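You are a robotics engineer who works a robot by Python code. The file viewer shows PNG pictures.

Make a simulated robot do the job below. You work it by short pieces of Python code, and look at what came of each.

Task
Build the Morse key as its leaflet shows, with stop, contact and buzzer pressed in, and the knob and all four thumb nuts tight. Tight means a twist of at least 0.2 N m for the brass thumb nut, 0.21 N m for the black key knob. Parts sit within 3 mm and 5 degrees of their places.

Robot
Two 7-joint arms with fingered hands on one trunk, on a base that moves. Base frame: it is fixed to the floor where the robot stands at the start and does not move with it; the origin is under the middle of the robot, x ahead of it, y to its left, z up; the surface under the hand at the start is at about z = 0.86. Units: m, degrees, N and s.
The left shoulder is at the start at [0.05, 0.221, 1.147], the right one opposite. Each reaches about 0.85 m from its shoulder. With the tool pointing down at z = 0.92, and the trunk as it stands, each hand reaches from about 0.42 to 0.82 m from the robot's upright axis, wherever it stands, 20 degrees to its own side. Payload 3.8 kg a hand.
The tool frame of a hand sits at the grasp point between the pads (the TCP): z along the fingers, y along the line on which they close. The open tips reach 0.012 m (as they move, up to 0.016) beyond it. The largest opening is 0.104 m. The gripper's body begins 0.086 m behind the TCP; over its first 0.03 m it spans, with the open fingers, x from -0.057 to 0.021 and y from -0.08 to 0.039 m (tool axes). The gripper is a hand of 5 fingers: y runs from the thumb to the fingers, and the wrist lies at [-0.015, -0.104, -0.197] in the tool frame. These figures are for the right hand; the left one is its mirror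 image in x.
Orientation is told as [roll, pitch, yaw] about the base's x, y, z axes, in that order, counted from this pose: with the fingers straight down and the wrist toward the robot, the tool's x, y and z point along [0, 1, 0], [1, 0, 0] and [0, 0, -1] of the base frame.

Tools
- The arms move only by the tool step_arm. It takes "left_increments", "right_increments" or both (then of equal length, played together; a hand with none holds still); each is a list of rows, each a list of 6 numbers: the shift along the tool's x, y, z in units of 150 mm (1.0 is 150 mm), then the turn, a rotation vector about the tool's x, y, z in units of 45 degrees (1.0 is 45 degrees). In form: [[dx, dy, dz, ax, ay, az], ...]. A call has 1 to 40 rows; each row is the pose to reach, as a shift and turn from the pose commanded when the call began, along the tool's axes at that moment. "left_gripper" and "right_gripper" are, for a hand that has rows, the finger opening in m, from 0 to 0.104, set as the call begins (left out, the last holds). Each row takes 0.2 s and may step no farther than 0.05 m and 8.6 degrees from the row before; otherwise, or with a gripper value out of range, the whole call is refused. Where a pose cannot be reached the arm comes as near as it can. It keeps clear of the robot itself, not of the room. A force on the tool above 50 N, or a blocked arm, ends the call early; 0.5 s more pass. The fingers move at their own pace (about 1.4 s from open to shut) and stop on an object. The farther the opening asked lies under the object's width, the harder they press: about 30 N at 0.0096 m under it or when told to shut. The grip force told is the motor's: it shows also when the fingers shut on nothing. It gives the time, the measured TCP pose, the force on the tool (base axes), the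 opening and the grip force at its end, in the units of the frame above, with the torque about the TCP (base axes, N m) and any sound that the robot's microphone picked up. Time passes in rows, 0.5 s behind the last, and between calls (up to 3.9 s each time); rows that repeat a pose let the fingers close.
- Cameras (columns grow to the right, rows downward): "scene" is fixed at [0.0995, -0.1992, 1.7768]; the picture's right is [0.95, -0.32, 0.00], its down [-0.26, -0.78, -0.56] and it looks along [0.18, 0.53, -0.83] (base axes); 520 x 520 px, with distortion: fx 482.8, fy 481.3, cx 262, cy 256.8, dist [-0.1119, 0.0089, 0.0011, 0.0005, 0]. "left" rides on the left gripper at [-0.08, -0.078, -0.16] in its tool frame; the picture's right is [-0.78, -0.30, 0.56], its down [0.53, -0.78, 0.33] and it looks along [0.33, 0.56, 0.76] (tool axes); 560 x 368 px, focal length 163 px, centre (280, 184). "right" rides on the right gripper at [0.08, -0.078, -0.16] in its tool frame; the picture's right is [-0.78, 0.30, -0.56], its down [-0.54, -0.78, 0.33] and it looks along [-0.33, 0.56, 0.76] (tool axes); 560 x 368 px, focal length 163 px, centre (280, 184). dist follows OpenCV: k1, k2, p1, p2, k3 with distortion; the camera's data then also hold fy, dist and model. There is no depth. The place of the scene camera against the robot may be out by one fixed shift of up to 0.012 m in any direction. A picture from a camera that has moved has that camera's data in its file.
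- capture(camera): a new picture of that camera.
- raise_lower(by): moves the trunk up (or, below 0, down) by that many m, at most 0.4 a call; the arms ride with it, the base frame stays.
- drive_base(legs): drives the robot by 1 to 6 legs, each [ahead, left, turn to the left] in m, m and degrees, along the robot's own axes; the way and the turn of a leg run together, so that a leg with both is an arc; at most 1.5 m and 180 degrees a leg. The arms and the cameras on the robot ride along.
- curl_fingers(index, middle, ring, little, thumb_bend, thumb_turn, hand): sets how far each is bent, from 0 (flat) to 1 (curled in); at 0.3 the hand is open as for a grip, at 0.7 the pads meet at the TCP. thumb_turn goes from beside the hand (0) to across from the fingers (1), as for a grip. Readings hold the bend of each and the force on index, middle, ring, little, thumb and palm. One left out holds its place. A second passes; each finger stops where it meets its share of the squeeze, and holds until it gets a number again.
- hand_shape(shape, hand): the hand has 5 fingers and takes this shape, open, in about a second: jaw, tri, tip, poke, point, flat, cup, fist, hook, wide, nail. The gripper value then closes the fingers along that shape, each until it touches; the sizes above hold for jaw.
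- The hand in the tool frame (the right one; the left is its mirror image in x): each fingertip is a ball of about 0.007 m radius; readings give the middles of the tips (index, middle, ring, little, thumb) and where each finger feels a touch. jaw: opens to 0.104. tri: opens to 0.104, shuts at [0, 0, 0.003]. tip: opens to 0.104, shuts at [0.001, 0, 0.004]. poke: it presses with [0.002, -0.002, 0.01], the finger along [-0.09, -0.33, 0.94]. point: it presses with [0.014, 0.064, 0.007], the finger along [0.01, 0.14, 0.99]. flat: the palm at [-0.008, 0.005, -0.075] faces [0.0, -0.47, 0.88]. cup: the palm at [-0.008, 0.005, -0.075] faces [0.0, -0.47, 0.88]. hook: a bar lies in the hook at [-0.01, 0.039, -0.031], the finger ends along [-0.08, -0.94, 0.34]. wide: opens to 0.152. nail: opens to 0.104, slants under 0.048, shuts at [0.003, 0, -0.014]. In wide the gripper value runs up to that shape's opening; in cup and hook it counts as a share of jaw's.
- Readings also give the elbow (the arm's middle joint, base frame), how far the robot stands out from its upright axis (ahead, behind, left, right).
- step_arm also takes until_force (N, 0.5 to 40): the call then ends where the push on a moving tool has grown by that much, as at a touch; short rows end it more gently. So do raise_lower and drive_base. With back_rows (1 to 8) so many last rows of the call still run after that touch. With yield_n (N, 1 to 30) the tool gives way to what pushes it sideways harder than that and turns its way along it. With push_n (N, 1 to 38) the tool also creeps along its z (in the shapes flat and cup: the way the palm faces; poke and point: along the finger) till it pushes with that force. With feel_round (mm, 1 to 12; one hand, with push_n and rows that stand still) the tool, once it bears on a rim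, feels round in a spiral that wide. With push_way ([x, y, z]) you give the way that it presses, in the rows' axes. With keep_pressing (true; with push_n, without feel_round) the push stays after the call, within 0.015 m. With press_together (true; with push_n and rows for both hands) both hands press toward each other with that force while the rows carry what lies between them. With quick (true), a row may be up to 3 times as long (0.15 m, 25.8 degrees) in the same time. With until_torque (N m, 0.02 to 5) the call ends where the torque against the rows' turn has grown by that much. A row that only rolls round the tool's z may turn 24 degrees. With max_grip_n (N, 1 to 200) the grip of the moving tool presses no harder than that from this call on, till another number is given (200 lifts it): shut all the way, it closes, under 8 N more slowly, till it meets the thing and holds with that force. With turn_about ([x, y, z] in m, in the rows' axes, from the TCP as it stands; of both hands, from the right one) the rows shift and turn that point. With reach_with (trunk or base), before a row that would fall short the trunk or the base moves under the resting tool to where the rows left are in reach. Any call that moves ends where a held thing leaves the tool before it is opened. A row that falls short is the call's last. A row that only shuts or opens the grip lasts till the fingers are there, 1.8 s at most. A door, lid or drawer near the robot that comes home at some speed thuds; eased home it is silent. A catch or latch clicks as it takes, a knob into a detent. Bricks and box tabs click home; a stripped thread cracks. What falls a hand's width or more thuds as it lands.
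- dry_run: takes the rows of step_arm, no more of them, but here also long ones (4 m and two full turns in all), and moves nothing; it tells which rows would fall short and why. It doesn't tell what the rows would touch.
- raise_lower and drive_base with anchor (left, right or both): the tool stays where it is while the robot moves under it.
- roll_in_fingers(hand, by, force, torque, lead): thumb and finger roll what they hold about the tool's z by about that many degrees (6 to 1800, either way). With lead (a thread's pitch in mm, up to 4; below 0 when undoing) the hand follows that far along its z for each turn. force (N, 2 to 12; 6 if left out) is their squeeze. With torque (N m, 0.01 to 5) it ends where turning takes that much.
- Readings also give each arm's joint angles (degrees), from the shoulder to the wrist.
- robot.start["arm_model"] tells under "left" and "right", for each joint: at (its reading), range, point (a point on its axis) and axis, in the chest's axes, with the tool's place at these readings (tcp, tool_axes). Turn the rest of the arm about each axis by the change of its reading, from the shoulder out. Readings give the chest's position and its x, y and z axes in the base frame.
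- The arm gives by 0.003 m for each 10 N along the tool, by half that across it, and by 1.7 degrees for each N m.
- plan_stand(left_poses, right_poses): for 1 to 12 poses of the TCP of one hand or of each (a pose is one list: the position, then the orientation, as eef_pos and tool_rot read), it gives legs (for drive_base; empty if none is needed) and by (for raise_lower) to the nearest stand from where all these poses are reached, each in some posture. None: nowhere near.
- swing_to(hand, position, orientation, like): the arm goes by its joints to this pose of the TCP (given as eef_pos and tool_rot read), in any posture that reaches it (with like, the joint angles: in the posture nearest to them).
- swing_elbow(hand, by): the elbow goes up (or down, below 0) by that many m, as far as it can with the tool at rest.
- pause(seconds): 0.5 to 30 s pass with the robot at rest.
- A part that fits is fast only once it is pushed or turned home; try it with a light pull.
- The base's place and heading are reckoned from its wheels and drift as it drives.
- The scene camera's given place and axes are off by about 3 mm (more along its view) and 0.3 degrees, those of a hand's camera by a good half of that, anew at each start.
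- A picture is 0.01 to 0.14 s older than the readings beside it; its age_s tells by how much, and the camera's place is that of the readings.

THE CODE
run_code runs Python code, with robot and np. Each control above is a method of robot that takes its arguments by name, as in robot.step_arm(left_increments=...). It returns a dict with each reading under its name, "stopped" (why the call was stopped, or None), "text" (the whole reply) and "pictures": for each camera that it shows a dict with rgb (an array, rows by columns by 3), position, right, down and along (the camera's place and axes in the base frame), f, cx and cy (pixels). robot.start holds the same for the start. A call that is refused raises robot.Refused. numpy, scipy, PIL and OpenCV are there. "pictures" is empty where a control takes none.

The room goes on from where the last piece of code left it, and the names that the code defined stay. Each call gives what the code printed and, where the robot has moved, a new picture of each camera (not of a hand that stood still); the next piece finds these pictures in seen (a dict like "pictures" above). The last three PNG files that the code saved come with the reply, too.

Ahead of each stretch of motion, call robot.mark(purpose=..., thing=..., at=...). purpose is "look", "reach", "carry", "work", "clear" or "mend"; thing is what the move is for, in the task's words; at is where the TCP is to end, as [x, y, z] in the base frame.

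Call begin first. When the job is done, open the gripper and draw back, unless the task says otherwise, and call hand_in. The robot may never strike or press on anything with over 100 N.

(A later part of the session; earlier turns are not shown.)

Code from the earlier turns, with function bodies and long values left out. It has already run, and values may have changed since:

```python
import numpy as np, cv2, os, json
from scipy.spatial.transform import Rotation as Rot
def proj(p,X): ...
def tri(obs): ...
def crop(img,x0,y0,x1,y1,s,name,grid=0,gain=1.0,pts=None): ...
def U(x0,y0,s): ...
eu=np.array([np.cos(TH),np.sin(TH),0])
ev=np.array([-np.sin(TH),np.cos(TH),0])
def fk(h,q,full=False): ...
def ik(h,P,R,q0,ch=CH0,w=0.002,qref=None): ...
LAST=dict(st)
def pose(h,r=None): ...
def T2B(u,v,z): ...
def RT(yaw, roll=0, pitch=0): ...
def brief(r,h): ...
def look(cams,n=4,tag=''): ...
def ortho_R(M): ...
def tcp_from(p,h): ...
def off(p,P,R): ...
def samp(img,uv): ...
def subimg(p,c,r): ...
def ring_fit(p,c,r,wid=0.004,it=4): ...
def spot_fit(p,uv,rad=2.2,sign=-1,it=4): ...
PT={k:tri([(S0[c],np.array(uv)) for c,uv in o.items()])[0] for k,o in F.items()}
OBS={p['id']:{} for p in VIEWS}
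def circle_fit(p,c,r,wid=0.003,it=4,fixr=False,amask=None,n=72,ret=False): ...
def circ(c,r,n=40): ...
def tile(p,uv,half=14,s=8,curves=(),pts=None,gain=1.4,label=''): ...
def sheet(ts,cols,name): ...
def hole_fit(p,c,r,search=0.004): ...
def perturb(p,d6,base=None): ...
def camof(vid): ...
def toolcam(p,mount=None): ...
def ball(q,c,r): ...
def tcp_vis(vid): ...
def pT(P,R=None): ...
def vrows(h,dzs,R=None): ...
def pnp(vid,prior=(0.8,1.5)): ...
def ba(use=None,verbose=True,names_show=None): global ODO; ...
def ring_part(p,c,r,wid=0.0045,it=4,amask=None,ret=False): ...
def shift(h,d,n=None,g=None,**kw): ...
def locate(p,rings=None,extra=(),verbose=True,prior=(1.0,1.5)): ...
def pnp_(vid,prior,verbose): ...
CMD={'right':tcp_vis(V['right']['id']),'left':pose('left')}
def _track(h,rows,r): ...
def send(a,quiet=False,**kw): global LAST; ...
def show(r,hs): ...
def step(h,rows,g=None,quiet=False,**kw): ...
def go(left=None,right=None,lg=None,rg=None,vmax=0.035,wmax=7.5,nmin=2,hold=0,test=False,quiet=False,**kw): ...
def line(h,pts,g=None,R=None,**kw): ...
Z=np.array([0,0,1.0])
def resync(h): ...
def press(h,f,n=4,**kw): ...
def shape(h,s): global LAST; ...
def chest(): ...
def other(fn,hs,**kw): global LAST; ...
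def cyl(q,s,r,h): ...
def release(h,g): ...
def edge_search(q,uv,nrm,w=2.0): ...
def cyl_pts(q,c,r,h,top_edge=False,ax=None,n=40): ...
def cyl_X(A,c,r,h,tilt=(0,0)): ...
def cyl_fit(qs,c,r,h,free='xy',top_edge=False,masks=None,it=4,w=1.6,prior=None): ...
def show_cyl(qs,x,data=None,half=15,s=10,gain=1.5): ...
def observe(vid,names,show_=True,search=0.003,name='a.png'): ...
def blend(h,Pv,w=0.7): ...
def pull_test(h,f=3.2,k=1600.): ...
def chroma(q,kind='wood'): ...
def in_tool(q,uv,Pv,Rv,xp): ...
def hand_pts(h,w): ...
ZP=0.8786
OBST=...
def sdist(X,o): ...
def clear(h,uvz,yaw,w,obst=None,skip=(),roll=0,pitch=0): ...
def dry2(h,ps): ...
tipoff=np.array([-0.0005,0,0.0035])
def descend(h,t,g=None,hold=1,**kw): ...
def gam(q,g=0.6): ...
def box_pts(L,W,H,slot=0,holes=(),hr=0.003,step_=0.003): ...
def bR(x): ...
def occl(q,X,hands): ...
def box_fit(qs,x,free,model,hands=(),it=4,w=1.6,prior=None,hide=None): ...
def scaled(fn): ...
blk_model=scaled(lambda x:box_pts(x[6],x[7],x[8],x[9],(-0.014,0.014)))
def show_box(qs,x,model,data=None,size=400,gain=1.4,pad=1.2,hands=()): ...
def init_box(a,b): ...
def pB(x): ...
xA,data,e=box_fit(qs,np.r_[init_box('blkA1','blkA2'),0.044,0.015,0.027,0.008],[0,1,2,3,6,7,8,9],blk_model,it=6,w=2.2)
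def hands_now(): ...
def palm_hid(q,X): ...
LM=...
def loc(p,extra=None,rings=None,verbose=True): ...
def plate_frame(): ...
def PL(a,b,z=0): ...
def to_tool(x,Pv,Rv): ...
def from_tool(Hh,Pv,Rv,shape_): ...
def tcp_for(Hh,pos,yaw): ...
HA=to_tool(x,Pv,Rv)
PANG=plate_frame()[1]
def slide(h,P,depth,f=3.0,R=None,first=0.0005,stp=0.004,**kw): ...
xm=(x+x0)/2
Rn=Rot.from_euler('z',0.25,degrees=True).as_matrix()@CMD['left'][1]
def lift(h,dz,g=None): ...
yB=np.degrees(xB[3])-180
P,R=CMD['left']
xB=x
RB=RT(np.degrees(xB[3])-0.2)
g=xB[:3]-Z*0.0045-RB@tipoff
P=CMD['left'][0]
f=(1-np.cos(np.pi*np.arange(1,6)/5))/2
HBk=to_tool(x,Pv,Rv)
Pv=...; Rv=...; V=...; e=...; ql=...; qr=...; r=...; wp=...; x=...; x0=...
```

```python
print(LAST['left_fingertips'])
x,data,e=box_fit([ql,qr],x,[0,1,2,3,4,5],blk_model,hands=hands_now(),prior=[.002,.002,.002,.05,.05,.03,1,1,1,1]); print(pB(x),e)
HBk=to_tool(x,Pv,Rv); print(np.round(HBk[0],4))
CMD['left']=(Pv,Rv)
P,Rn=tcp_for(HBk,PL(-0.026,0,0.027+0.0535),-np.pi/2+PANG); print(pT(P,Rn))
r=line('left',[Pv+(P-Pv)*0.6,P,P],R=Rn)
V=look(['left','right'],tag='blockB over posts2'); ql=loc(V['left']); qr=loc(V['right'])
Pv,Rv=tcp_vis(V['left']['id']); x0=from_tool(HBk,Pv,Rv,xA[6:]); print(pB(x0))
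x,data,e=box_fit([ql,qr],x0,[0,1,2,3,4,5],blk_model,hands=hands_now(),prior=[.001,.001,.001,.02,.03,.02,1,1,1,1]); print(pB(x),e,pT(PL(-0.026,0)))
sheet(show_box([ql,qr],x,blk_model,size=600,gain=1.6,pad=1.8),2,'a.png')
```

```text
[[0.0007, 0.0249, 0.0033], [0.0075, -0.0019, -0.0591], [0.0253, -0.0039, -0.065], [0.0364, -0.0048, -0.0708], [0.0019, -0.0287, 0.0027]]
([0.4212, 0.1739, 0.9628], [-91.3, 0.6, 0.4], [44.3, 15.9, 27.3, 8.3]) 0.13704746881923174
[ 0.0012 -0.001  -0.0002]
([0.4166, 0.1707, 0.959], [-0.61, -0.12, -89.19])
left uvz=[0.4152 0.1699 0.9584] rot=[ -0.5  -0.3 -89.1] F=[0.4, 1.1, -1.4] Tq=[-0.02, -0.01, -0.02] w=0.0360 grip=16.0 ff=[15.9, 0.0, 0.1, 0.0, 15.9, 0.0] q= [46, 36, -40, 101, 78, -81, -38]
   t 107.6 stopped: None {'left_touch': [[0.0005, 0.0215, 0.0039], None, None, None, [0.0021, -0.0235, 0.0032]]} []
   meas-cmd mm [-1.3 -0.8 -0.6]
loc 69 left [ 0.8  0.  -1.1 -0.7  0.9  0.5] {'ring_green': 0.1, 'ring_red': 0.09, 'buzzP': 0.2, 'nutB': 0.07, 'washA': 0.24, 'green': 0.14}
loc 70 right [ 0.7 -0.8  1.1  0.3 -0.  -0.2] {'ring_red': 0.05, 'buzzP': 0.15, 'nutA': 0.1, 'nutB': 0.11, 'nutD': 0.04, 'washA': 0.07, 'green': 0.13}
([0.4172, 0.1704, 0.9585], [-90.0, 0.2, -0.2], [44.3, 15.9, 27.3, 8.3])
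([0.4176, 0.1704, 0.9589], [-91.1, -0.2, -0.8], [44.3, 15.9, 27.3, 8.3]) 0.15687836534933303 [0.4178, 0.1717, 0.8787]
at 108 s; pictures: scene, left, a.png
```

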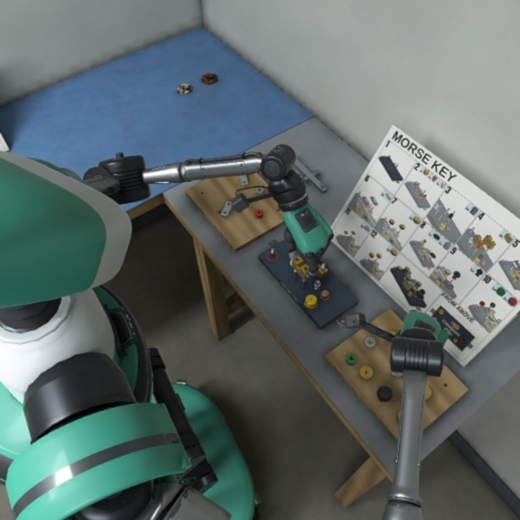

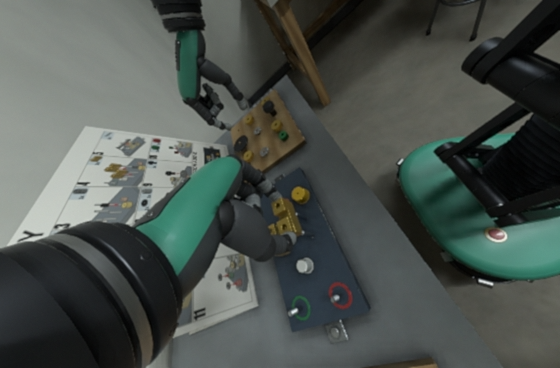

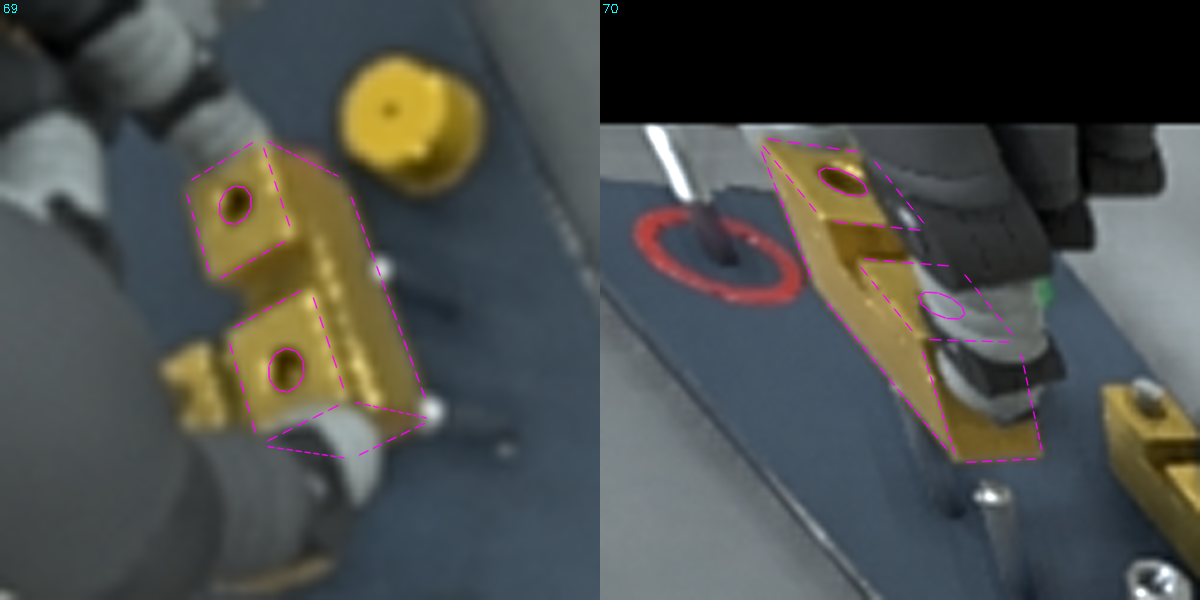

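```python
xm=(x+x0)/2; CMD['left']=(Pv,CMD['left'][1])
P=Pv+np.r_[(PL(-0.026,0)-xm[:3])[:2],0]*0.85
r=slide('left',P,xm[2]-(ZP+0.027)+0.001)
V=look(['left','right'],tag='blockB down'); ql=loc(V['left']); qr=loc(V['right'])
Pv,Rv=tcp_vis(V['left']['id']); x0=from_tool(HBk,Pv,Rv,xA[6:]); print(pB(x0))
x,data,e=box_fit([ql,qr],x0,[0,1,2,3,4,5],blk_model,hands=hands_now(),prior=[.001,.001,.001,.02,.03,.02,1,1,1,1]); print(pB(x),e,pT(PL(-0.026,0)))
sheet(show_box([ql,qr],x,blk_model,size=600,gain=1.6,pad=1.8),2,'a.png')
```

```text
left uvz=[0.4173 0.1707 0.9408] rot=[ -0.5  -0.3 -89.1] F=[-0.9, 0.7, -0.9] Tq=[-0.01, 0.02, 0.03] w=0.0359 grip=16.2 ff=[15.8, 0.0, 0.0, 0.0, 16.4, 0.0] q= [44, 36, -40, 100, 77, -79, -39]
   t 109.6 stopped: stopped in row 7 (left hand): the force on the tool changed by as much as was asked; the commanded pose now lies on the row's line, as far along as the tool got {'left_touch': [[0.0009, 0.0208, 0.004], None, None, None, [0.0002, -0.0235, 0.0028]]} []
   meas-cmd mm [0.9 0.2 0. ]
loc 71 left [ 1.1 -0.2 -0.2 -0.   1.1  0.6] {'ring_green': 0.06, 'ring_red': 0.02, 'buzzP': 0.16, 'nutB': 0.06, 'washA': 0.45, 'green': 0.34}
loc 72 right [ 0.6 -0.8  1.2  0.4 -0.2 -0.3] {'ring_red': 0.04, 'buzzP': 0.13, 'nutA': 0.1, 'nutB': 0.12, 'nutD': 0.06, 'washA': 0.03, 'green': 0.13}
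([0.4186, 0.1712, 0.9412], [-90.0, 0.1, -0.2], [44.3, 15.9, 27.3, 8.3])
([0.4185, 0.1713, 0.9415], [-90.1, -0.7, -0.0], [44.3, 15.9, 27.3, 8.3]) 0.13452276446549483 [0.4178, 0.1717, 0.8787]
at 110 s; pictures: scene, left, a.png
```

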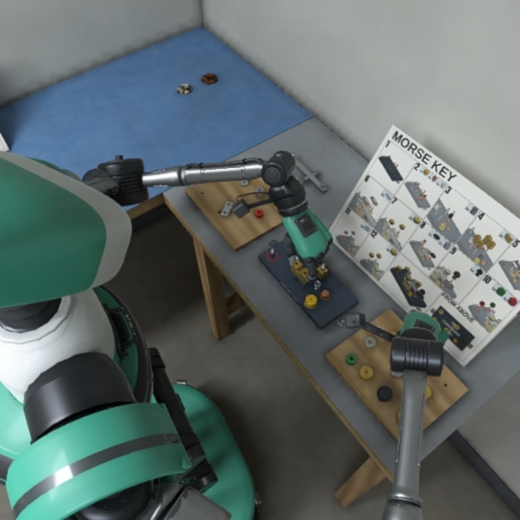

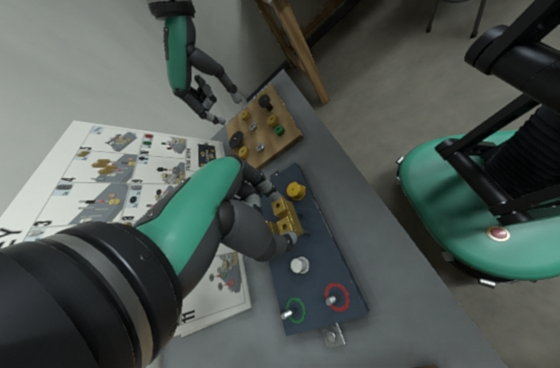

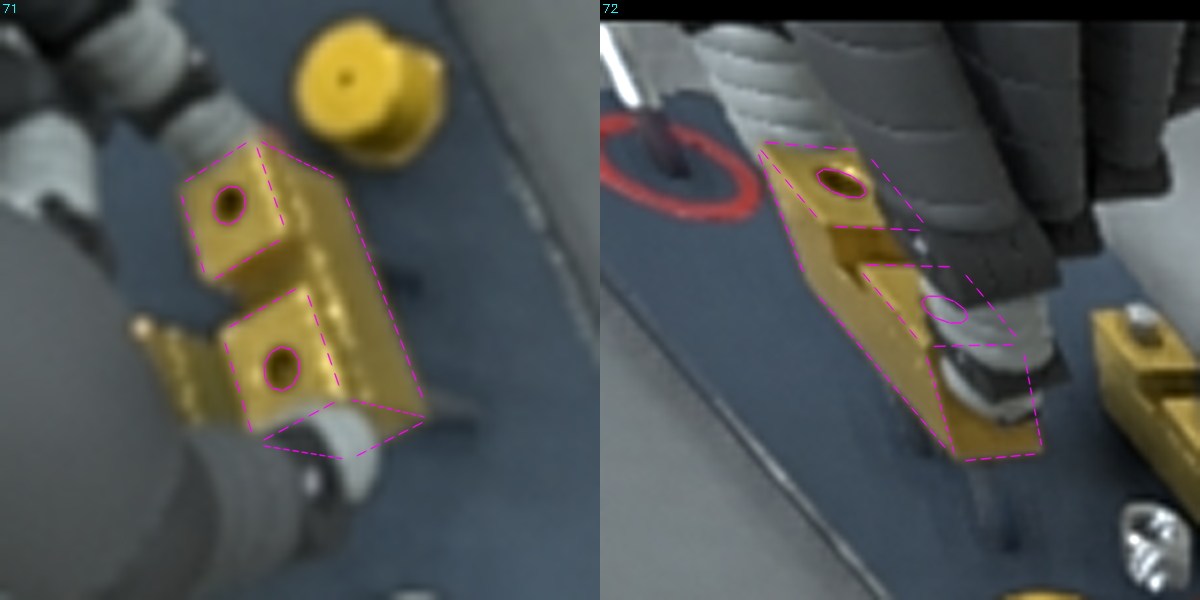

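```python
xm=(x+x0)/2; CMD['left']=(Pv,CMD['left'][1])
P=Pv+np.r_[(PL(-0.026,0)-xm[:3])[:2],0]*1.1; Rn=Rot.from_euler('z',-0.3,degrees=True).as_matrix()@CMD['left'][1]
r=slide('left',P,xm[2]-(ZP+0.027)+0.001,R=Rn,first=-0.0005,f=3.5)
V=look(['left','right'],tag='blockB down2'); ql=loc(V['left']); qr=loc(V['right'])
Pv,Rv=tcp_vis(V['left']['id']); x0=from_tool(HBk,Pv,Rv,xA[6:]); print(pB(x0))
x,data,e=box_fit([ql,qr],x0,[0,1,2,3,4,5],blk_model,hands=hands_now(),prior=[.001,.001,.001,.02,.03,.02,1,1,1,1]); print(pB(x),e,pT(PL(-0.026,0)))
sheet(show_box([ql,qr],x,blk_model,size=600,gain=1.6,pad=1.8),2,'a.png')
```

```text
left uvz=[0.4162 0.171  0.9148] rot=[ -0.5  -0.3 -89.1] F=[2.8, 0.5, -2.0] Tq=[-0.03, -0.05, -0.03] w=0.0356 grip=15.7 ff=[15.8, 0.0, 0.0, 0.0, 15.8, 0.1] q= [42, 36, -41, 99, 76, -77, -41]
   t 112.0 stopped: stopped in row 10 (left hand): the force on the tool changed by as much as was asked; the commanded pose now lies on the row's line, as far along as the tool got {'left_touch': [[0.0017, 0.0215, 0.004], None, None, None, [0.0007, -0.0227, 0.0031]]} []
   meas-cmd mm [-0.3  0.2  0. ]
loc 73 left [ 0.5  0.7 -0.2 -0.6  0.2 -0. ] {'ring_green': 0.09, 'ring_red': 0.04, 'buzzP': 0.12, 'nutB': 0.04, 'washA': 0.56, 'green': 0.1}
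loc 74 right [-0.1 -1.   0.5  0.1 -0.  -0.3] {'ring_red': 0.07, 'buzzP': 0.14, 'nutA': 0.11, 'nutB': 0.08, 'nutD': 0.12, 'washA': 0.16, 'green': 0.08}
([0.4172, 0.1714, 0.9163], [-90.0, 0.2, -0.2], [44.3, 15.9, 27.3, 8.3])
([0.4173, 0.1714, 0.9162], [-90.1, -0.0, 0.1], [44.3, 15.9, 27.3, 8.3]) 0.10762794565044553 [0.4178, 0.1717, 0.8787]
at 112 s; pictures: scene, left, a.png
```

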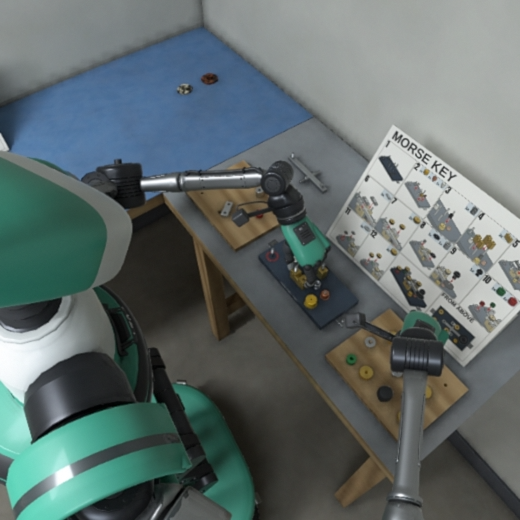

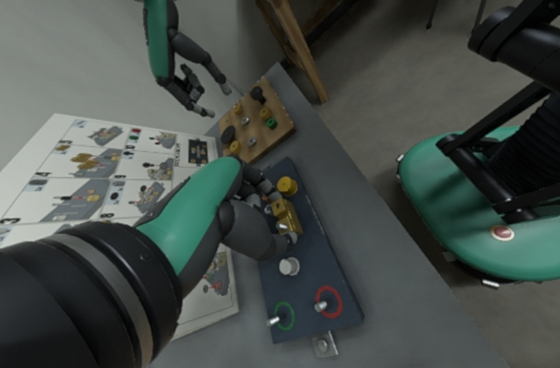

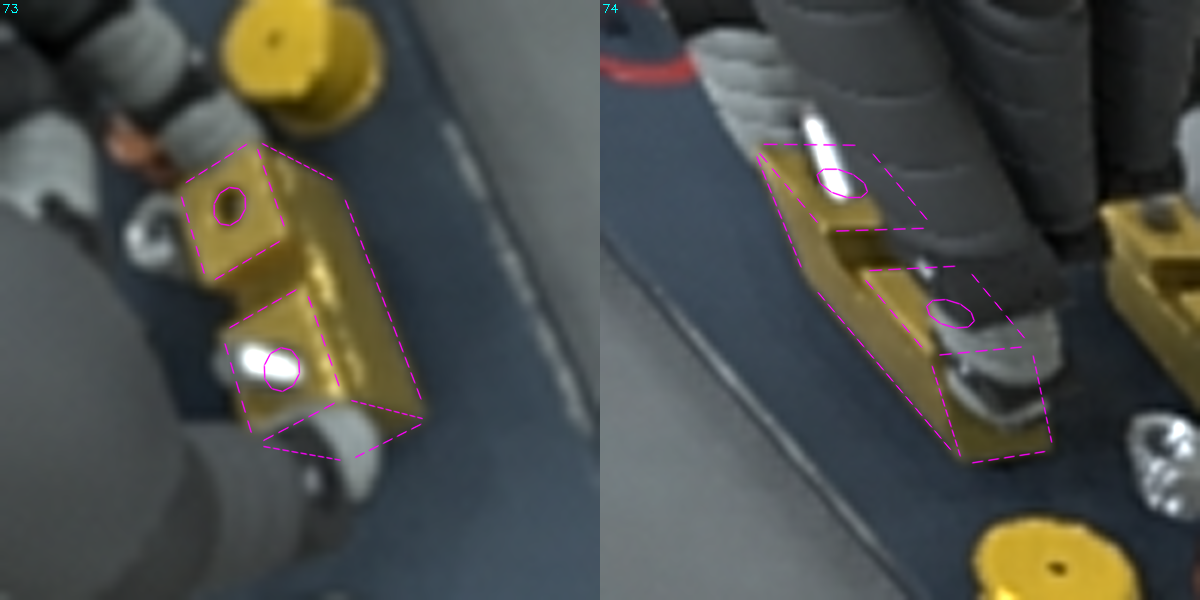

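```python
CMD['left']=(Pv,CMD['left'][1])
r=slide('left',Pv+0.0009*eu+0.0002*ev,x[2]-(ZP+0.027)+0.0012,f=4,stp=0.003)
V=look(['left','right'],tag='blockB seated'); ql=loc(V['left']); qr=loc(V['right'])
Pv,Rv=tcp_vis(V['left']['id']); x0=from_tool(HBk,Pv,Rv,xA[6:]); print(pB(x0))
# lever pictures
Lc=T2B(0.645,0.41,0.875)
ts=[]
for v in (7,0,26,28,48,50,64,66,2):
    q=camof(v); uv=proj(q,Lc)[0]; hf=int(np.abs(proj(q,[Lc+0.085*ev,Lc-0.085*ev])-uv).max())+4
    ts.append(tile(q,uv,min(hf,59),230/min(hf,59),gain=1.4,label=str(v)))
sheet(ts,3,'a.png')
```

```text
left uvz=[0.4158 0.1702 0.9048] rot=[ -0.5  -0.3 -89.1] F=[2.3, 1.7, 0.8] Tq=[0.01, -0.04, -0.02] w=0.0356 grip=16.4 ff=[15.9, 0.0, 0.0, 0.0, 16.1, 0.1] q= [41, 35, -42, 98, 75, -76, -42]
   t 113.4 stopped: None {'left_touch': [[0.0004, 0.0214, 0.0042], None, None, None, [0.0012, -0.0231, 0.0036]]} []
   meas-cmd mm [-1.  -0.4  0.5]
loc 75 left [ 0.9 -0.1 -0.8 -0.8 -0.2  0.5] {'ring_green': 0.11, 'ring_red': 0.05, 'buzzP': 0.05, 'nutA': 0.07, 'nutB': 0.01, 'washA': 0.31, 'washB': 0.29, 'green': 0.1}
loc 76 right [-0.1 -1.   0.4  0.  -0.  -0.3] {'ring_red': 0.06, 'buzzP': 0.15, 'nutA': 0.07, 'nutB': 0.06, 'nutD': 0.09, 'washA': 0.06, 'green': 0.17}
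([0.4171, 0.1712, 0.9065], [-90.0, 0.1, -0.2], [44.3, 15.9, 27.3, 8.3])
at 113 s; pictures: scene, left, a.png
```

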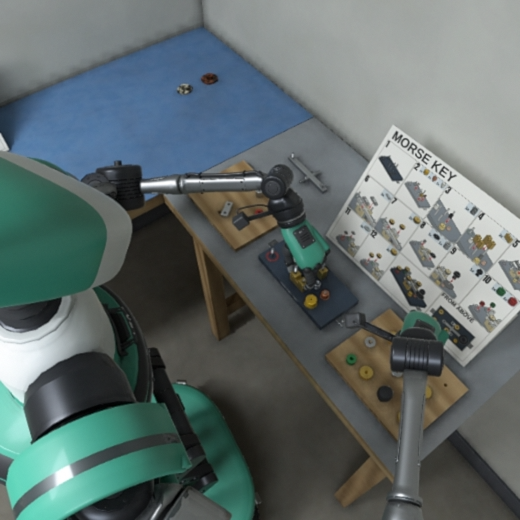

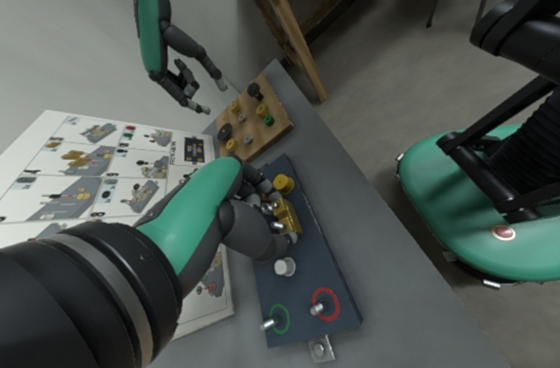

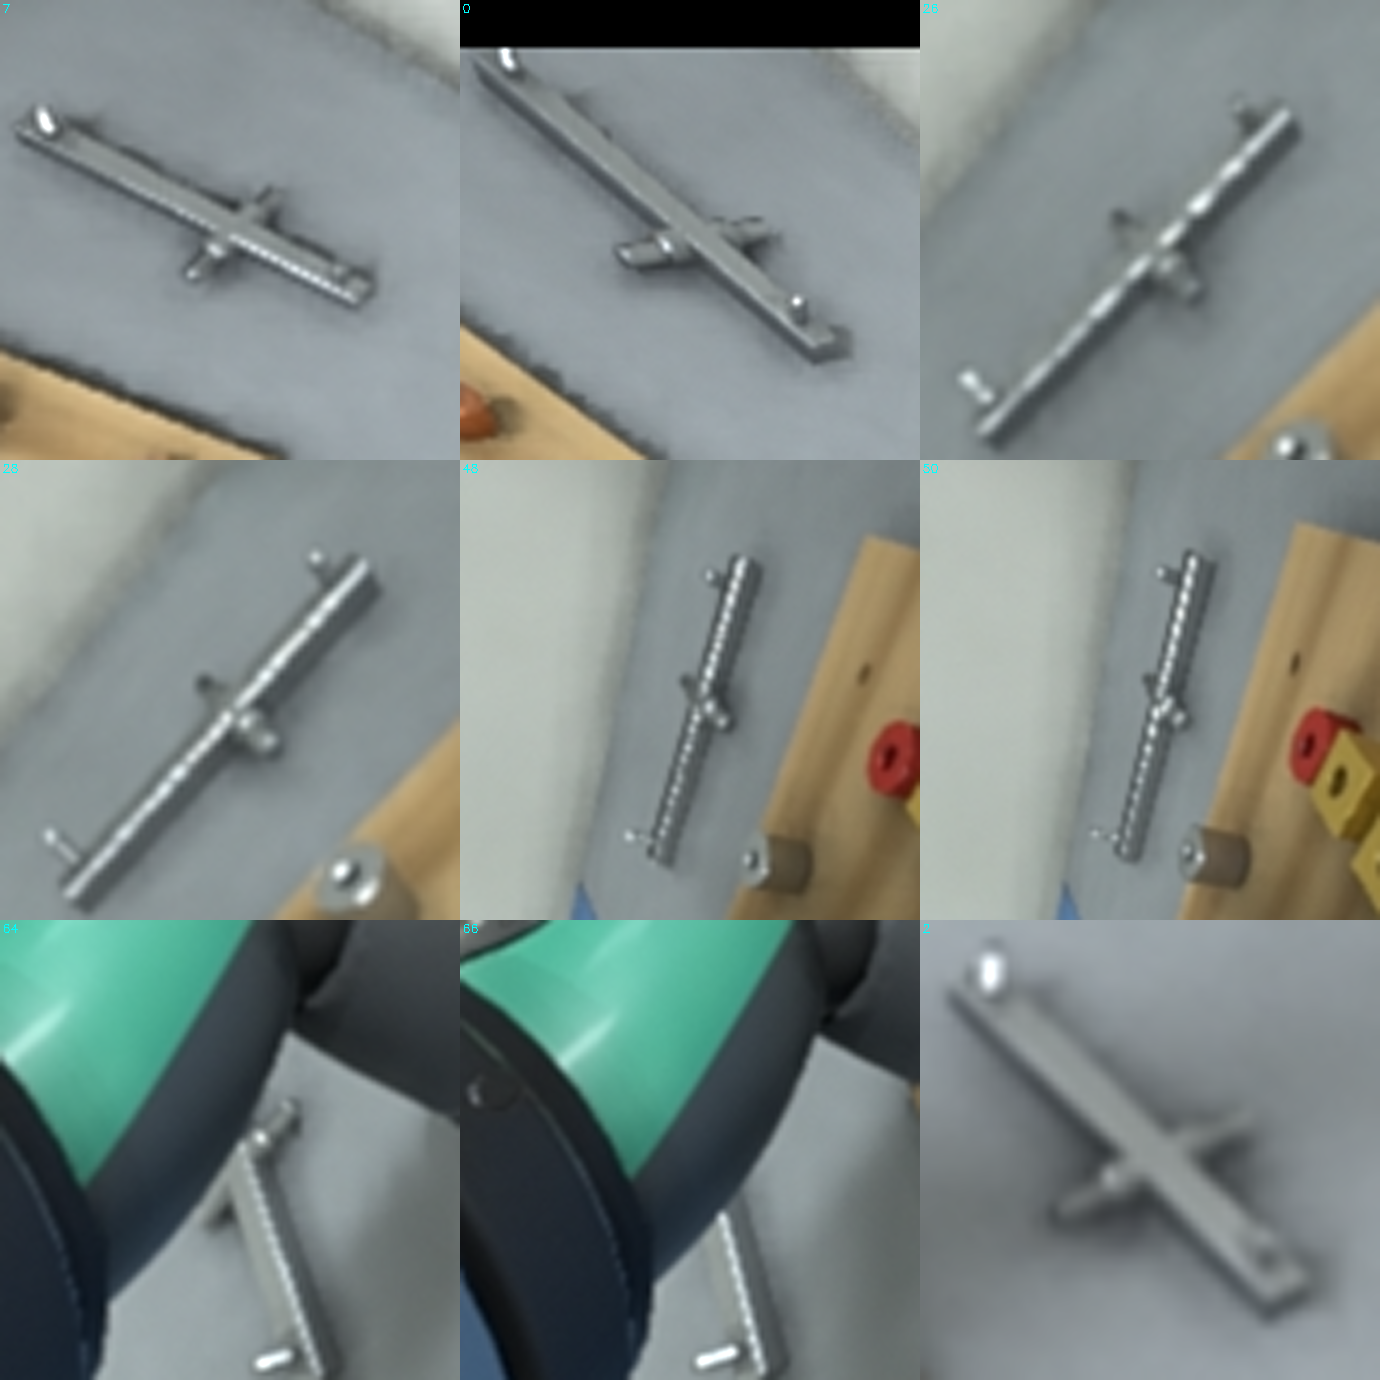

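```python
def tU(v,col,rw):
    q=camof(v); uv=proj(q,Lc)[0]; hf=min(int(np.abs(proj(q,[Lc+0.085*ev,Lc-0.085*ev])-uv).max())+4,59); s=230/hf
    x0,y0=int(round(uv[0]))-hf,int(round(uv[1]))-hf
    return lambda X,Y:(x0+(X-460*col)/s-.5,y0+(Y-460*rw)/s-.5)
t7,t0,t26,t28,t64,t2=tU(7,0,0),tU(0,1,0),tU(26,2,0),tU(28,0,1),tU(64,0,2),tU(2,2,2)
LP={'stud_top':{7:t7(42,110),26:t26(966,378),28:t28(47,833),64:t64(258,1364),2:t2(990,962)},
'pin_top':{7:t7(340,270),0:t0(799,303),26:t26(1238,103),28:t28(316,556),2:t2(1262,1232)},
'axle_near':{7:t7(190,275),0:t0(624,255),26:t26(1190,290),28:t28(268,742),64:t64(290,1110),2:t2(1062,1212)},
'axle_far':{7:t7(272,193),0:t0(768,232),26:t26(1121,219),28:t28(205,686),2:t2(1248,1120)},
'short_near_top':{7:t7(355,298),0:t0(816,350),28:t28(366,566),2:t2(1268,1302)},
'long_near_top':{7:t7(19,127),28:t28(67,892),2:t2(950,990)}}
for k,o in LP.items():
    X,res=tri([(camof(v),np.array(uv)) for v,uv in o.items()]); PT['lv_'+k]=X; print(k,pT(X),np.round(res,1).tolist())
```

```text
stud_top [0.649, 0.4881, 0.8888] [[-0.2, 0.5], [0.0, -0.2], [0.8, 0.5], [-0.5, 0.2], [0.2, -0.8]]
pin_top [0.6458, 0.3628, 0.8834] [[-0.3, 0.1], [-0.2, -0.7], [0.1, 0.1], [0.0, 0.0], [0.4, 0.3]]
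axle_near [0.6162, 0.4139, 0.8679] [[0.2, -0.4], [0.2, -0.1], [0.3, 0.3], [0.4, 0.6], [-0.4, -0.4], [-0.2, -0.3]]
axle_far [0.6816, 0.4111, 0.8662] [[1.0, 0.1], [-0.8, -0.6], [-0.3, 0.2], [0.3, 0.0], [-0.3, 0.0]]
short_near_top [0.6409, 0.3521, 0.8703] [[0.2, 0.6], [-0.5, -0.7], [0.2, 0.4], [0.5, -0.4]]
long_near_top [0.6441, 0.4981, 0.8726] [[-0.5, 0.4], [0.6, 0.1], [0.4, -0.8]]
at 113 s; pictures: none, as the robot has not moved
```

```python
OBST['blkF']=('b',0.4698,0.1717,0.008,0.022,ZP,ZP+0.027,0); OBST['blkN']=('b',0.4178,0.1717,0.008,0.022,ZP,ZP+0.027,0)
for d in (0.028,0.031,0.034): print(d,clear('left',[0.4438,0.1717-d,0.908],-180,0.02))
gl=T2B(0.6485,0.4125+0.032,0.875); pl=T2B(0.4438,0.1397,0.908)
ps=[(T2B(0.418,0.172,0.97),RT(-90)),(T2B(0.55,0.33,0.97),RT(-45)),(gl+Z*0.06,RT(-1.5)),(gl,RT(-1.5)),(gl+Z*0.07,RT(-1.5)),(T2B(0.58,0.36,0.965),RT(-45)),(T2B(0.52,0.28,0.965),RT(-90)),(T2B(0.47,0.2,0.965),RT(-135)),(pl+Z*0.05,RT(-165)),(pl+Z*0.045,RT(-180)),(pl,RT(-180))]
print(dry2('left',ps))
ch=chest(); q_=np.array(LAST['left_joint angles'],float)
for P,R in ps:
    q_,e,ea=ik('left',P,R,q_,ch,w=0.02); pts=fk('left',q_,True)[2]; print(np.round(q_).astype(int),round(e,4),round(ea,1),pT(ch[0]+ch[1]@pts[3]))
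```

```text
0.028 [(-1.9, 'blkF', 'thumb'), (-1.4, 'blkN', 'index'), (2.4, 'FR', 'thumb')]
0.031 [(1.0, 'blkF', 'thumb'), (1.6, 'blkN', 'index'), (5.4, 'FR', 'thumb')]
0.034 [(4.0, 'blkF', 'thumb'), (4.5, 'blkN', 'index'), (7.1, 'spring', 'thumb')]
['every row is in reach']
[ 66  47 -65 101  93 -66 -37] 0.0 0.0 [0.2294, 0.5334, 1.1354]
[ 62  56 -56  88  80 -59 -13] 0.0 0.0 [0.1987, 0.5726, 1.1445]
[ 64  48 -57  65  56 -56  21] 0.0 0.0 [0.2247, 0.5408, 1.1377]
[ 57  43 -51  59  51 -51  18] 0.0 0.0 [0.2227, 0.5235, 1.1069]
[ 66  49 -58  65  57 -57  21] 0.0 0.0 [0.2251, 0.5429, 1.1429]
[ 62  53 -53  77  83 -61 -22] 0.0 0.0 [0.2091, 0.5601, 1.1399]
[ 69  45 -61  73 102 -76 -62] 0.0 0.0 [0.2382, 0.5263, 1.1455]
[ 81  29 -79  61 115 -93 -95] 0.0 0.0 [0.2821, 0.4482, 1.1745]
[  86   12  -89   48  117 -103 -118] 0.0 0.0 [0.2955, 0.3605, 1.1898]
[  88    6  -94   42  116 -109 -133] 0.0 0.1 [0.2935, 0.3291, 1.1949]
[  82    3  -92   36  110 -107 -137] 0.0 0.1 [0.2873, 0.3156, 1.1694]
at 113 s; pictures: scene
```

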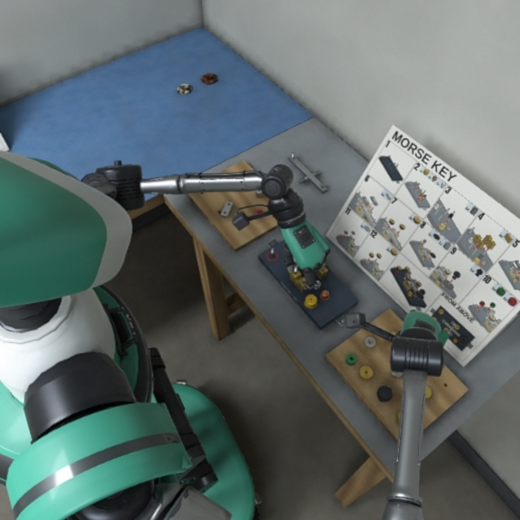

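```python
robot.mark(purpose='clear',thing='bearing block',at=(pose('left')[0]+Z*0.05).tolist())
r=release('left',0.051)
r=lift('left',0.04)
gl=T2B(0.6488,0.4465,0.875); RL=RT(-1.5)
robot.mark(purpose='reach',thing='lever',at=gl.tolist())
P,R=CMD['left']
wp=[(P+Z*0.03+0.02*ev,RT(-85)),(T2B(0.53,0.36,0.985),RT(-45)),(gl+Z*0.075,RT(-3)),(gl+Z*0.035,RL)]
r=go(left=wp,hold=1,lg=0.028)
print('elbow',pT(np.array(LAST['left_elbow'])))
V=look(['left','right'],n=6,tag='above lever'); ql=loc(V['left']); qr=loc(V['right'])
Pv,Rv=tcp_vis(V['left']['id']); print(pT(Pv,Rv),pT(*CMD['left']))
crop(V['left']['rgb'],250,150,380,260,8,'a.png',10,1.5,pts=proj(ql,[PT['lv_'+k] for k in LP]))
crop(V['right']['rgb'],60,10,220,150,7,'b.png',10,1.4)
```

```text
left uvz=[0.4131 0.1702 0.9056] rot=[ -0.5  -0.3 -89.1] F=[-0.2, 0.6, 0.2] Tq=[-0.01, -0.01, -0.01] w=0.0512 grip=0.1 ff=[0.0, 0.0, 0.0, 0.0, 0.0, 0.0] q= [41, 35, -42, 98, 75, -76, -42]
   t 114.9 stopped: None {'left_mean force': [1.05, 0.57, -0.01], 'right_mean force': [0.02, 0.15, -0.11]} []
   meas-cmd mm [-3.8 -0.4  1.3]
left uvz=[0.6536 0.4433 0.9085] rot=[ 0.   0.2 -1.9] F=[0.5, -0.5, -0.6] Tq=[0.03, 0.01, 0.01] w=0.0264 grip=0.0 ff=[0.0, 0.1, 0.0, 0.0, 0.0, 0.0] q= [53, 37, -31, 60, 41, -60, 10]
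   t 119.8 stopped: None {} []
   meas-cmd mm [ 4.8 -3.2 -1.5]
elbow [0.2256, 0.5064, 1.0867]
loc 77 left [0. 0. 0. 0. 0. 0.] {}
loc 78 right [-0.4 -0.3  0.4  0.5  0.5 -0.3] {'ring_green': 0.08, 'ring_red': 0.08, 'buzzP': 0.1, 'nutA': 0.08, 'nutB': 0.15, 'nutD': 0.04, 'washA': 0.04, 'green': 0.14}
([0.6556, 0.4444, 0.9087], [0.16, 0.04, -1.84]) ([0.6488, 0.4465, 0.91], [0.0, 0.0, -1.5])
at 120 s; pictures: scene, left, a.png, b.png
```

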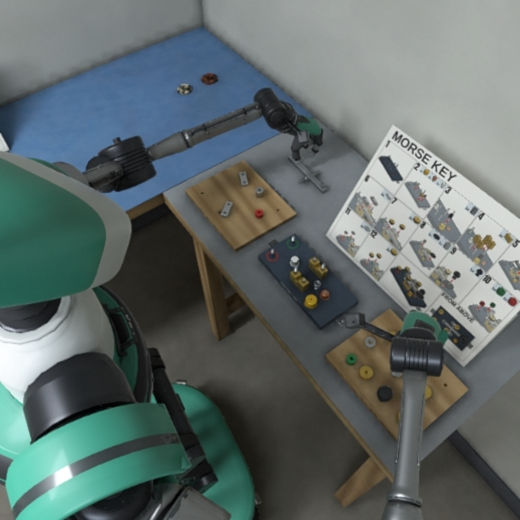

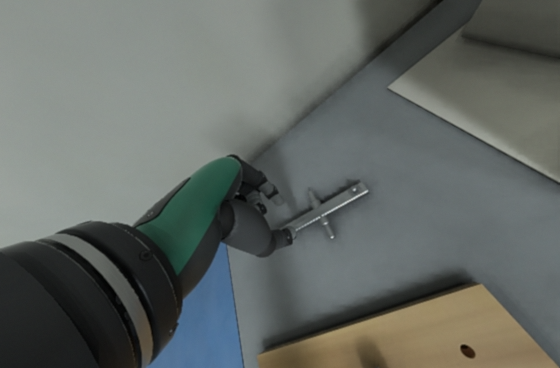

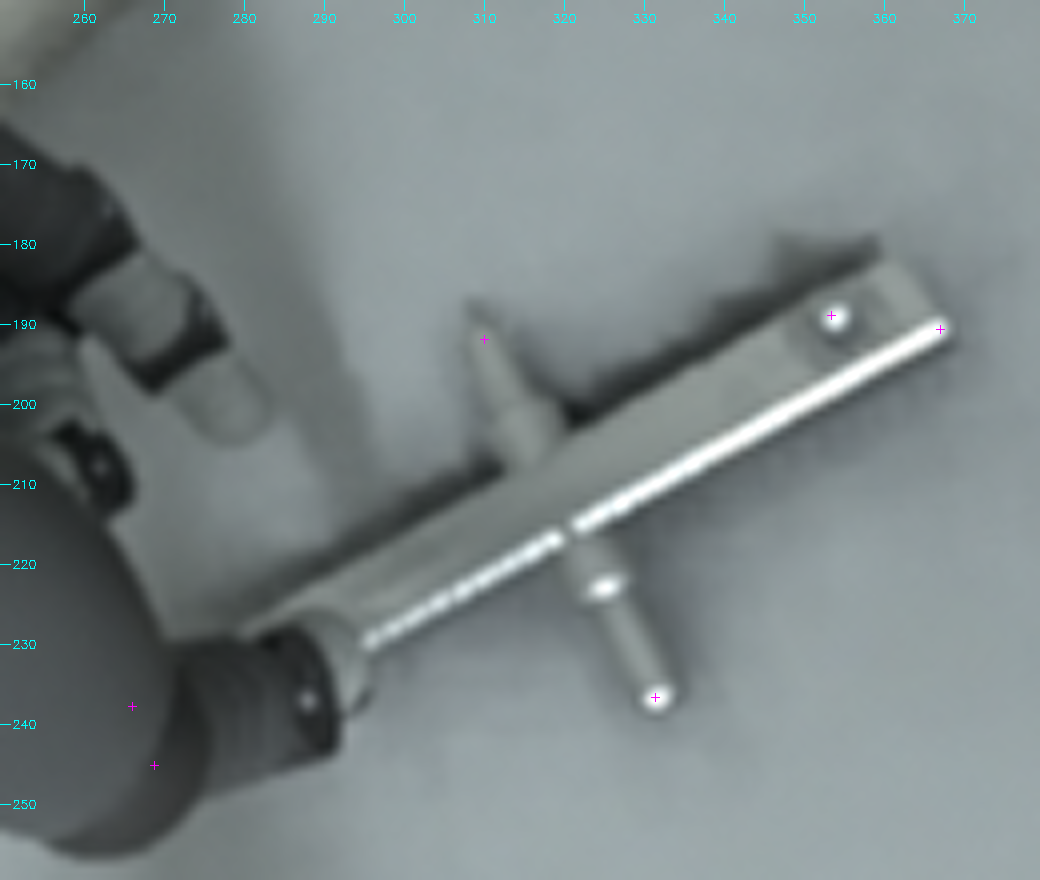

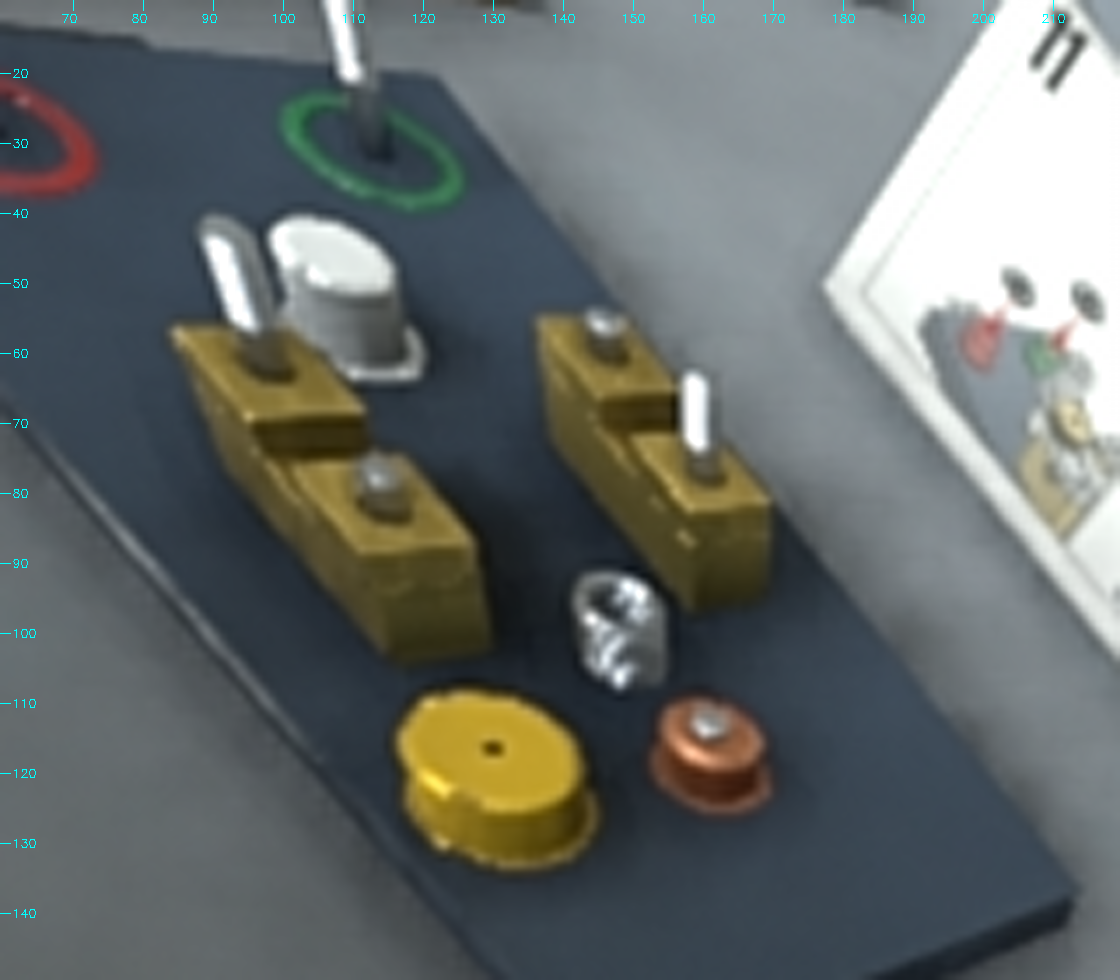

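```python
def lever_pts(x,axle=True):
    a,b,w,t=x[6:10]; M=box_pts(a+b,w,t,step_=0.005); M[:,0]+=(b-a)/2
    M=M[(abs(M[:,0])>0.007)]
    ex_=[]
    if axle:
        for s in (-1,1):
            for e in (-1,1):
                for y in np.linspace(0.019,0.031,4): ex_.append([e*0.003,s*y,-t/2,0,1,0,0,0,1,0,0,1])
                for y in np.linspace(0.009,0.015,2): ex_.append([e*0.0048,s*y,-t/2,0,1,0,0,0,1,0,0,1])
    return np.vstack([M,ex_]) if axle else M
lev_model=scaled(lever_pts)
pnp_(77,(1.0,1.5),False) if OBS[77] else None
qs=[camof(v) for v in (77,0,7,26,28,2)]
xL=np.r_[T2B(0.648,0.4127,0.872),np.radians(88.6),0,0,0.060,0.086,0.012,0.009]
xL,data,e=box_fit(qs,xL,[0,1,2,3,6,7,8,9],lev_model,hands=hands_now(),it=6,w=1.5,hide=lambda q,X:palm_hid(q,X) if q['cam']!='scene' else np.zeros(len(X),bool)); print(pB(xL),e)
sheet(show_box(qs,xL,lev_model,size=460,pad=1.0),3,'a.png')
a77=U(250,150,8)
for k,uv in [('pin_top',a77(835,318)),('axle_near',a77(657,697)),('axle_far',a77(482,335))]:
    o=dict(LP[k]); o[77]=uv; X,res=tri([(camof(v),np.array(u_)) for v,u_ in o.items()]); print(k,pT(X),np.round(bR(xL).T@(X-xL[:3]),4))
print('stud',np.round(bR(xL).T@(PT['lv_stud_top']-xL[:3]),4))
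```

```text
([0.6493, 0.413, 0.8699], [88.2, 0.0, 0.0], [61.9, 87.3, 14.7, 9.2]) 0.11497984543171377
pin_top [0.6456, 0.3628, 0.8835] [-0.0504  0.0021  0.0136]
axle_near [0.6162, 0.4138, 0.8679] [-0.0002  0.0331 -0.002 ]
axle_far [0.6819, 0.4112, 0.8661] [-0.0008 -0.0327 -0.0039]
stud [0.075  0.0026 0.0188]
at 120 s; pictures: a.png
```

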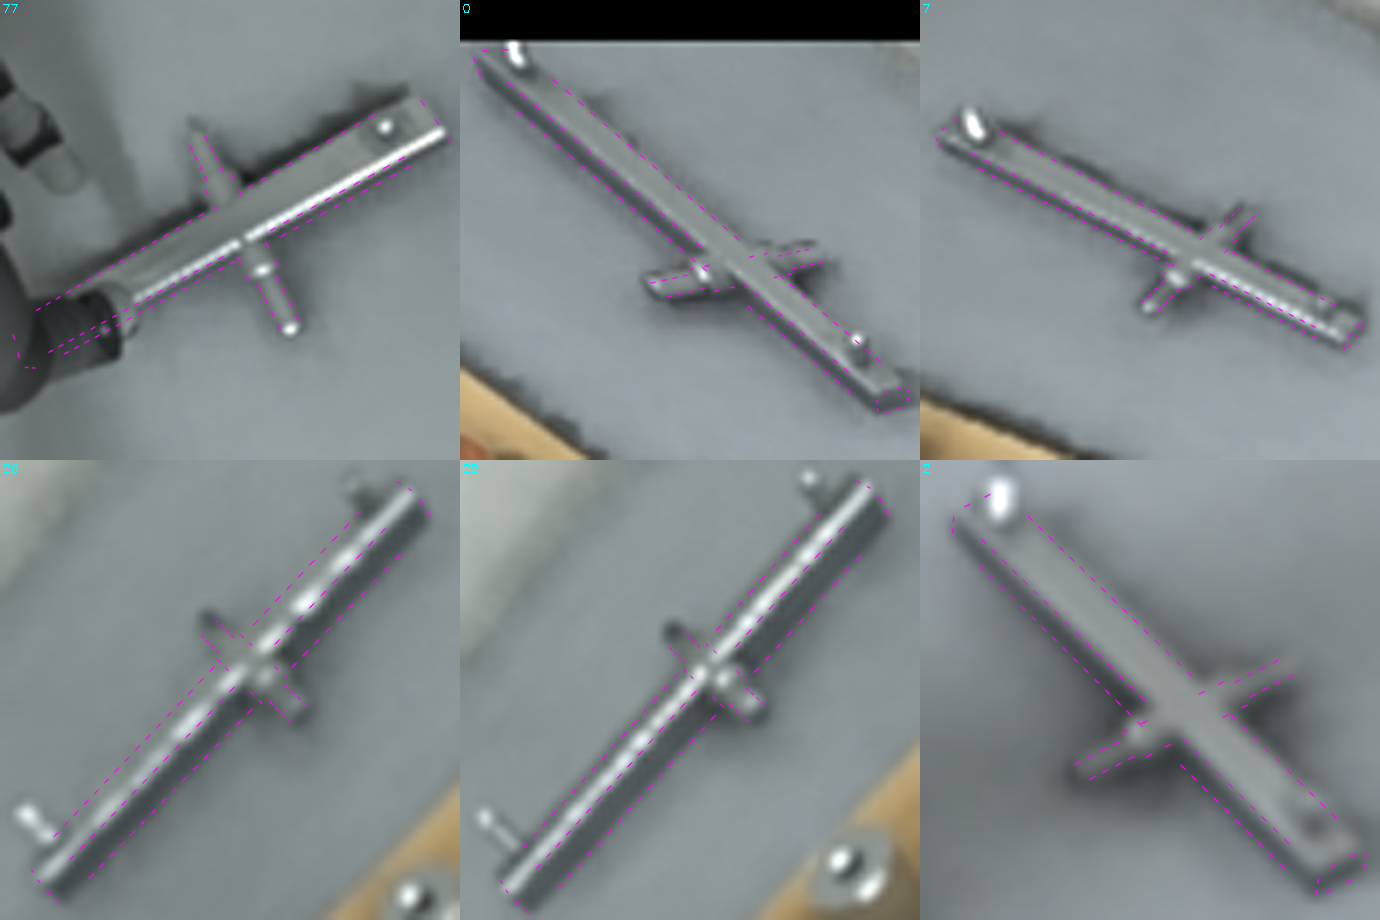

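```python
HID=lambda q,X:palm_hid(q,X) if q['cam']!='scene' else np.zeros(len(X),bool)
xL[2]=0.871; xL[8]=0.0142; xL[9]=0.010
x,data,e=box_fit([camof(77)],xL,[0,1,3],lev_model,hands=hands_now(),hide=HID); print(pB(x),e)
Pv,Rv=tcp_vis(77); CMD['left']=(Pv,Rv)
RL=RT(np.degrees(x[3])-90); gl=x[:3]+bR(x)@[0.034,0.0003,0]-RL@np.array([-0.0005,-0.0005,0]); gl[2]=0.880
P=Pv; f=(1-np.cos(np.pi*np.arange(1,6)/5))/2
r=line('left',[P+(gl-P)*np.array([min(1,2.5*a),min(1,2.5*a),a]) for a in f],R=RL)
P=CMD['left'][0]
r=line('left',[P-Z*0.002*i for i in range(1,7)],until_force=2.5)
V=look(['left'],n=6,tag='at lever'); ql=camof(V['left']['id']); Pv,Rv=tcp_vis(V['left']['id'])
x,data,e=box_fit([ql],xL,[0,1,3],lev_model,hands=hands_now(),hide=HID); print(pB(x),e,pT(Pv,Rv),np.round(Rv.T@(x[:3]-Pv),4))
sheet(show_box([ql],x,lev_model,size=700,pad=1.0)+[tile(ql,(285,214),25,14)],2,'a.png')
```

```text
([0.649, 0.413, 0.871], [88.0, 0.0, 0.0], [61.9, 87.3, 14.2, 10.0]) 0.1543048322212987
left uvz=[0.6467 0.4475 0.8801] rot=[ 0.1  0.1 -2. ] F=[-0.9, -0.2, 0.2] Tq=[0.01, 0.05, -0.01] w=0.0264 grip=0.1 ff=[0.1, 0.0, 0.0, 0.1, 0.1, 0.0] q= [49, 37, -31, 60, 41, -57, 10]
   t 121.2 stopped: None {} []
   meas-cmd mm [-3.7  0.   0.1]
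left uvz=[0.6483 0.4489 0.8722] rot=[ 0.1  0.1 -2. ] F=[0.0, 0.0, 1.2] Tq=[0.01, -0.02, 0.01] w=0.0266 grip=0.0 ff=[0.9, 0.0, 0.0, 0.0, 0.2, 0.0] q= [49, 37, -31, 58, 41, -56, 10]
   t 123.0 stopped: stopped in row 6 (left hand): the force on the tool changed by as much as was asked; the commanded pose now lies on the row's line, as far along as the tool got {'left_touch': [[-0.0027, 0.0217, 0.012], None, None, None, None]} []
   meas-cmd mm [-2.2  1.4  0. ]
([0.6486, 0.4129, 0.871], [87.9, 0.0, 0.0], [61.9, 87.3, 14.2, 10.0]) 0.11407349520936504 ([0.6492, 0.448, 0.8732], [0.14, 0.17, -1.97]) [-0.0351  0.0006  0.0021]
at 123 s; pictures: scene, left, a.png
```

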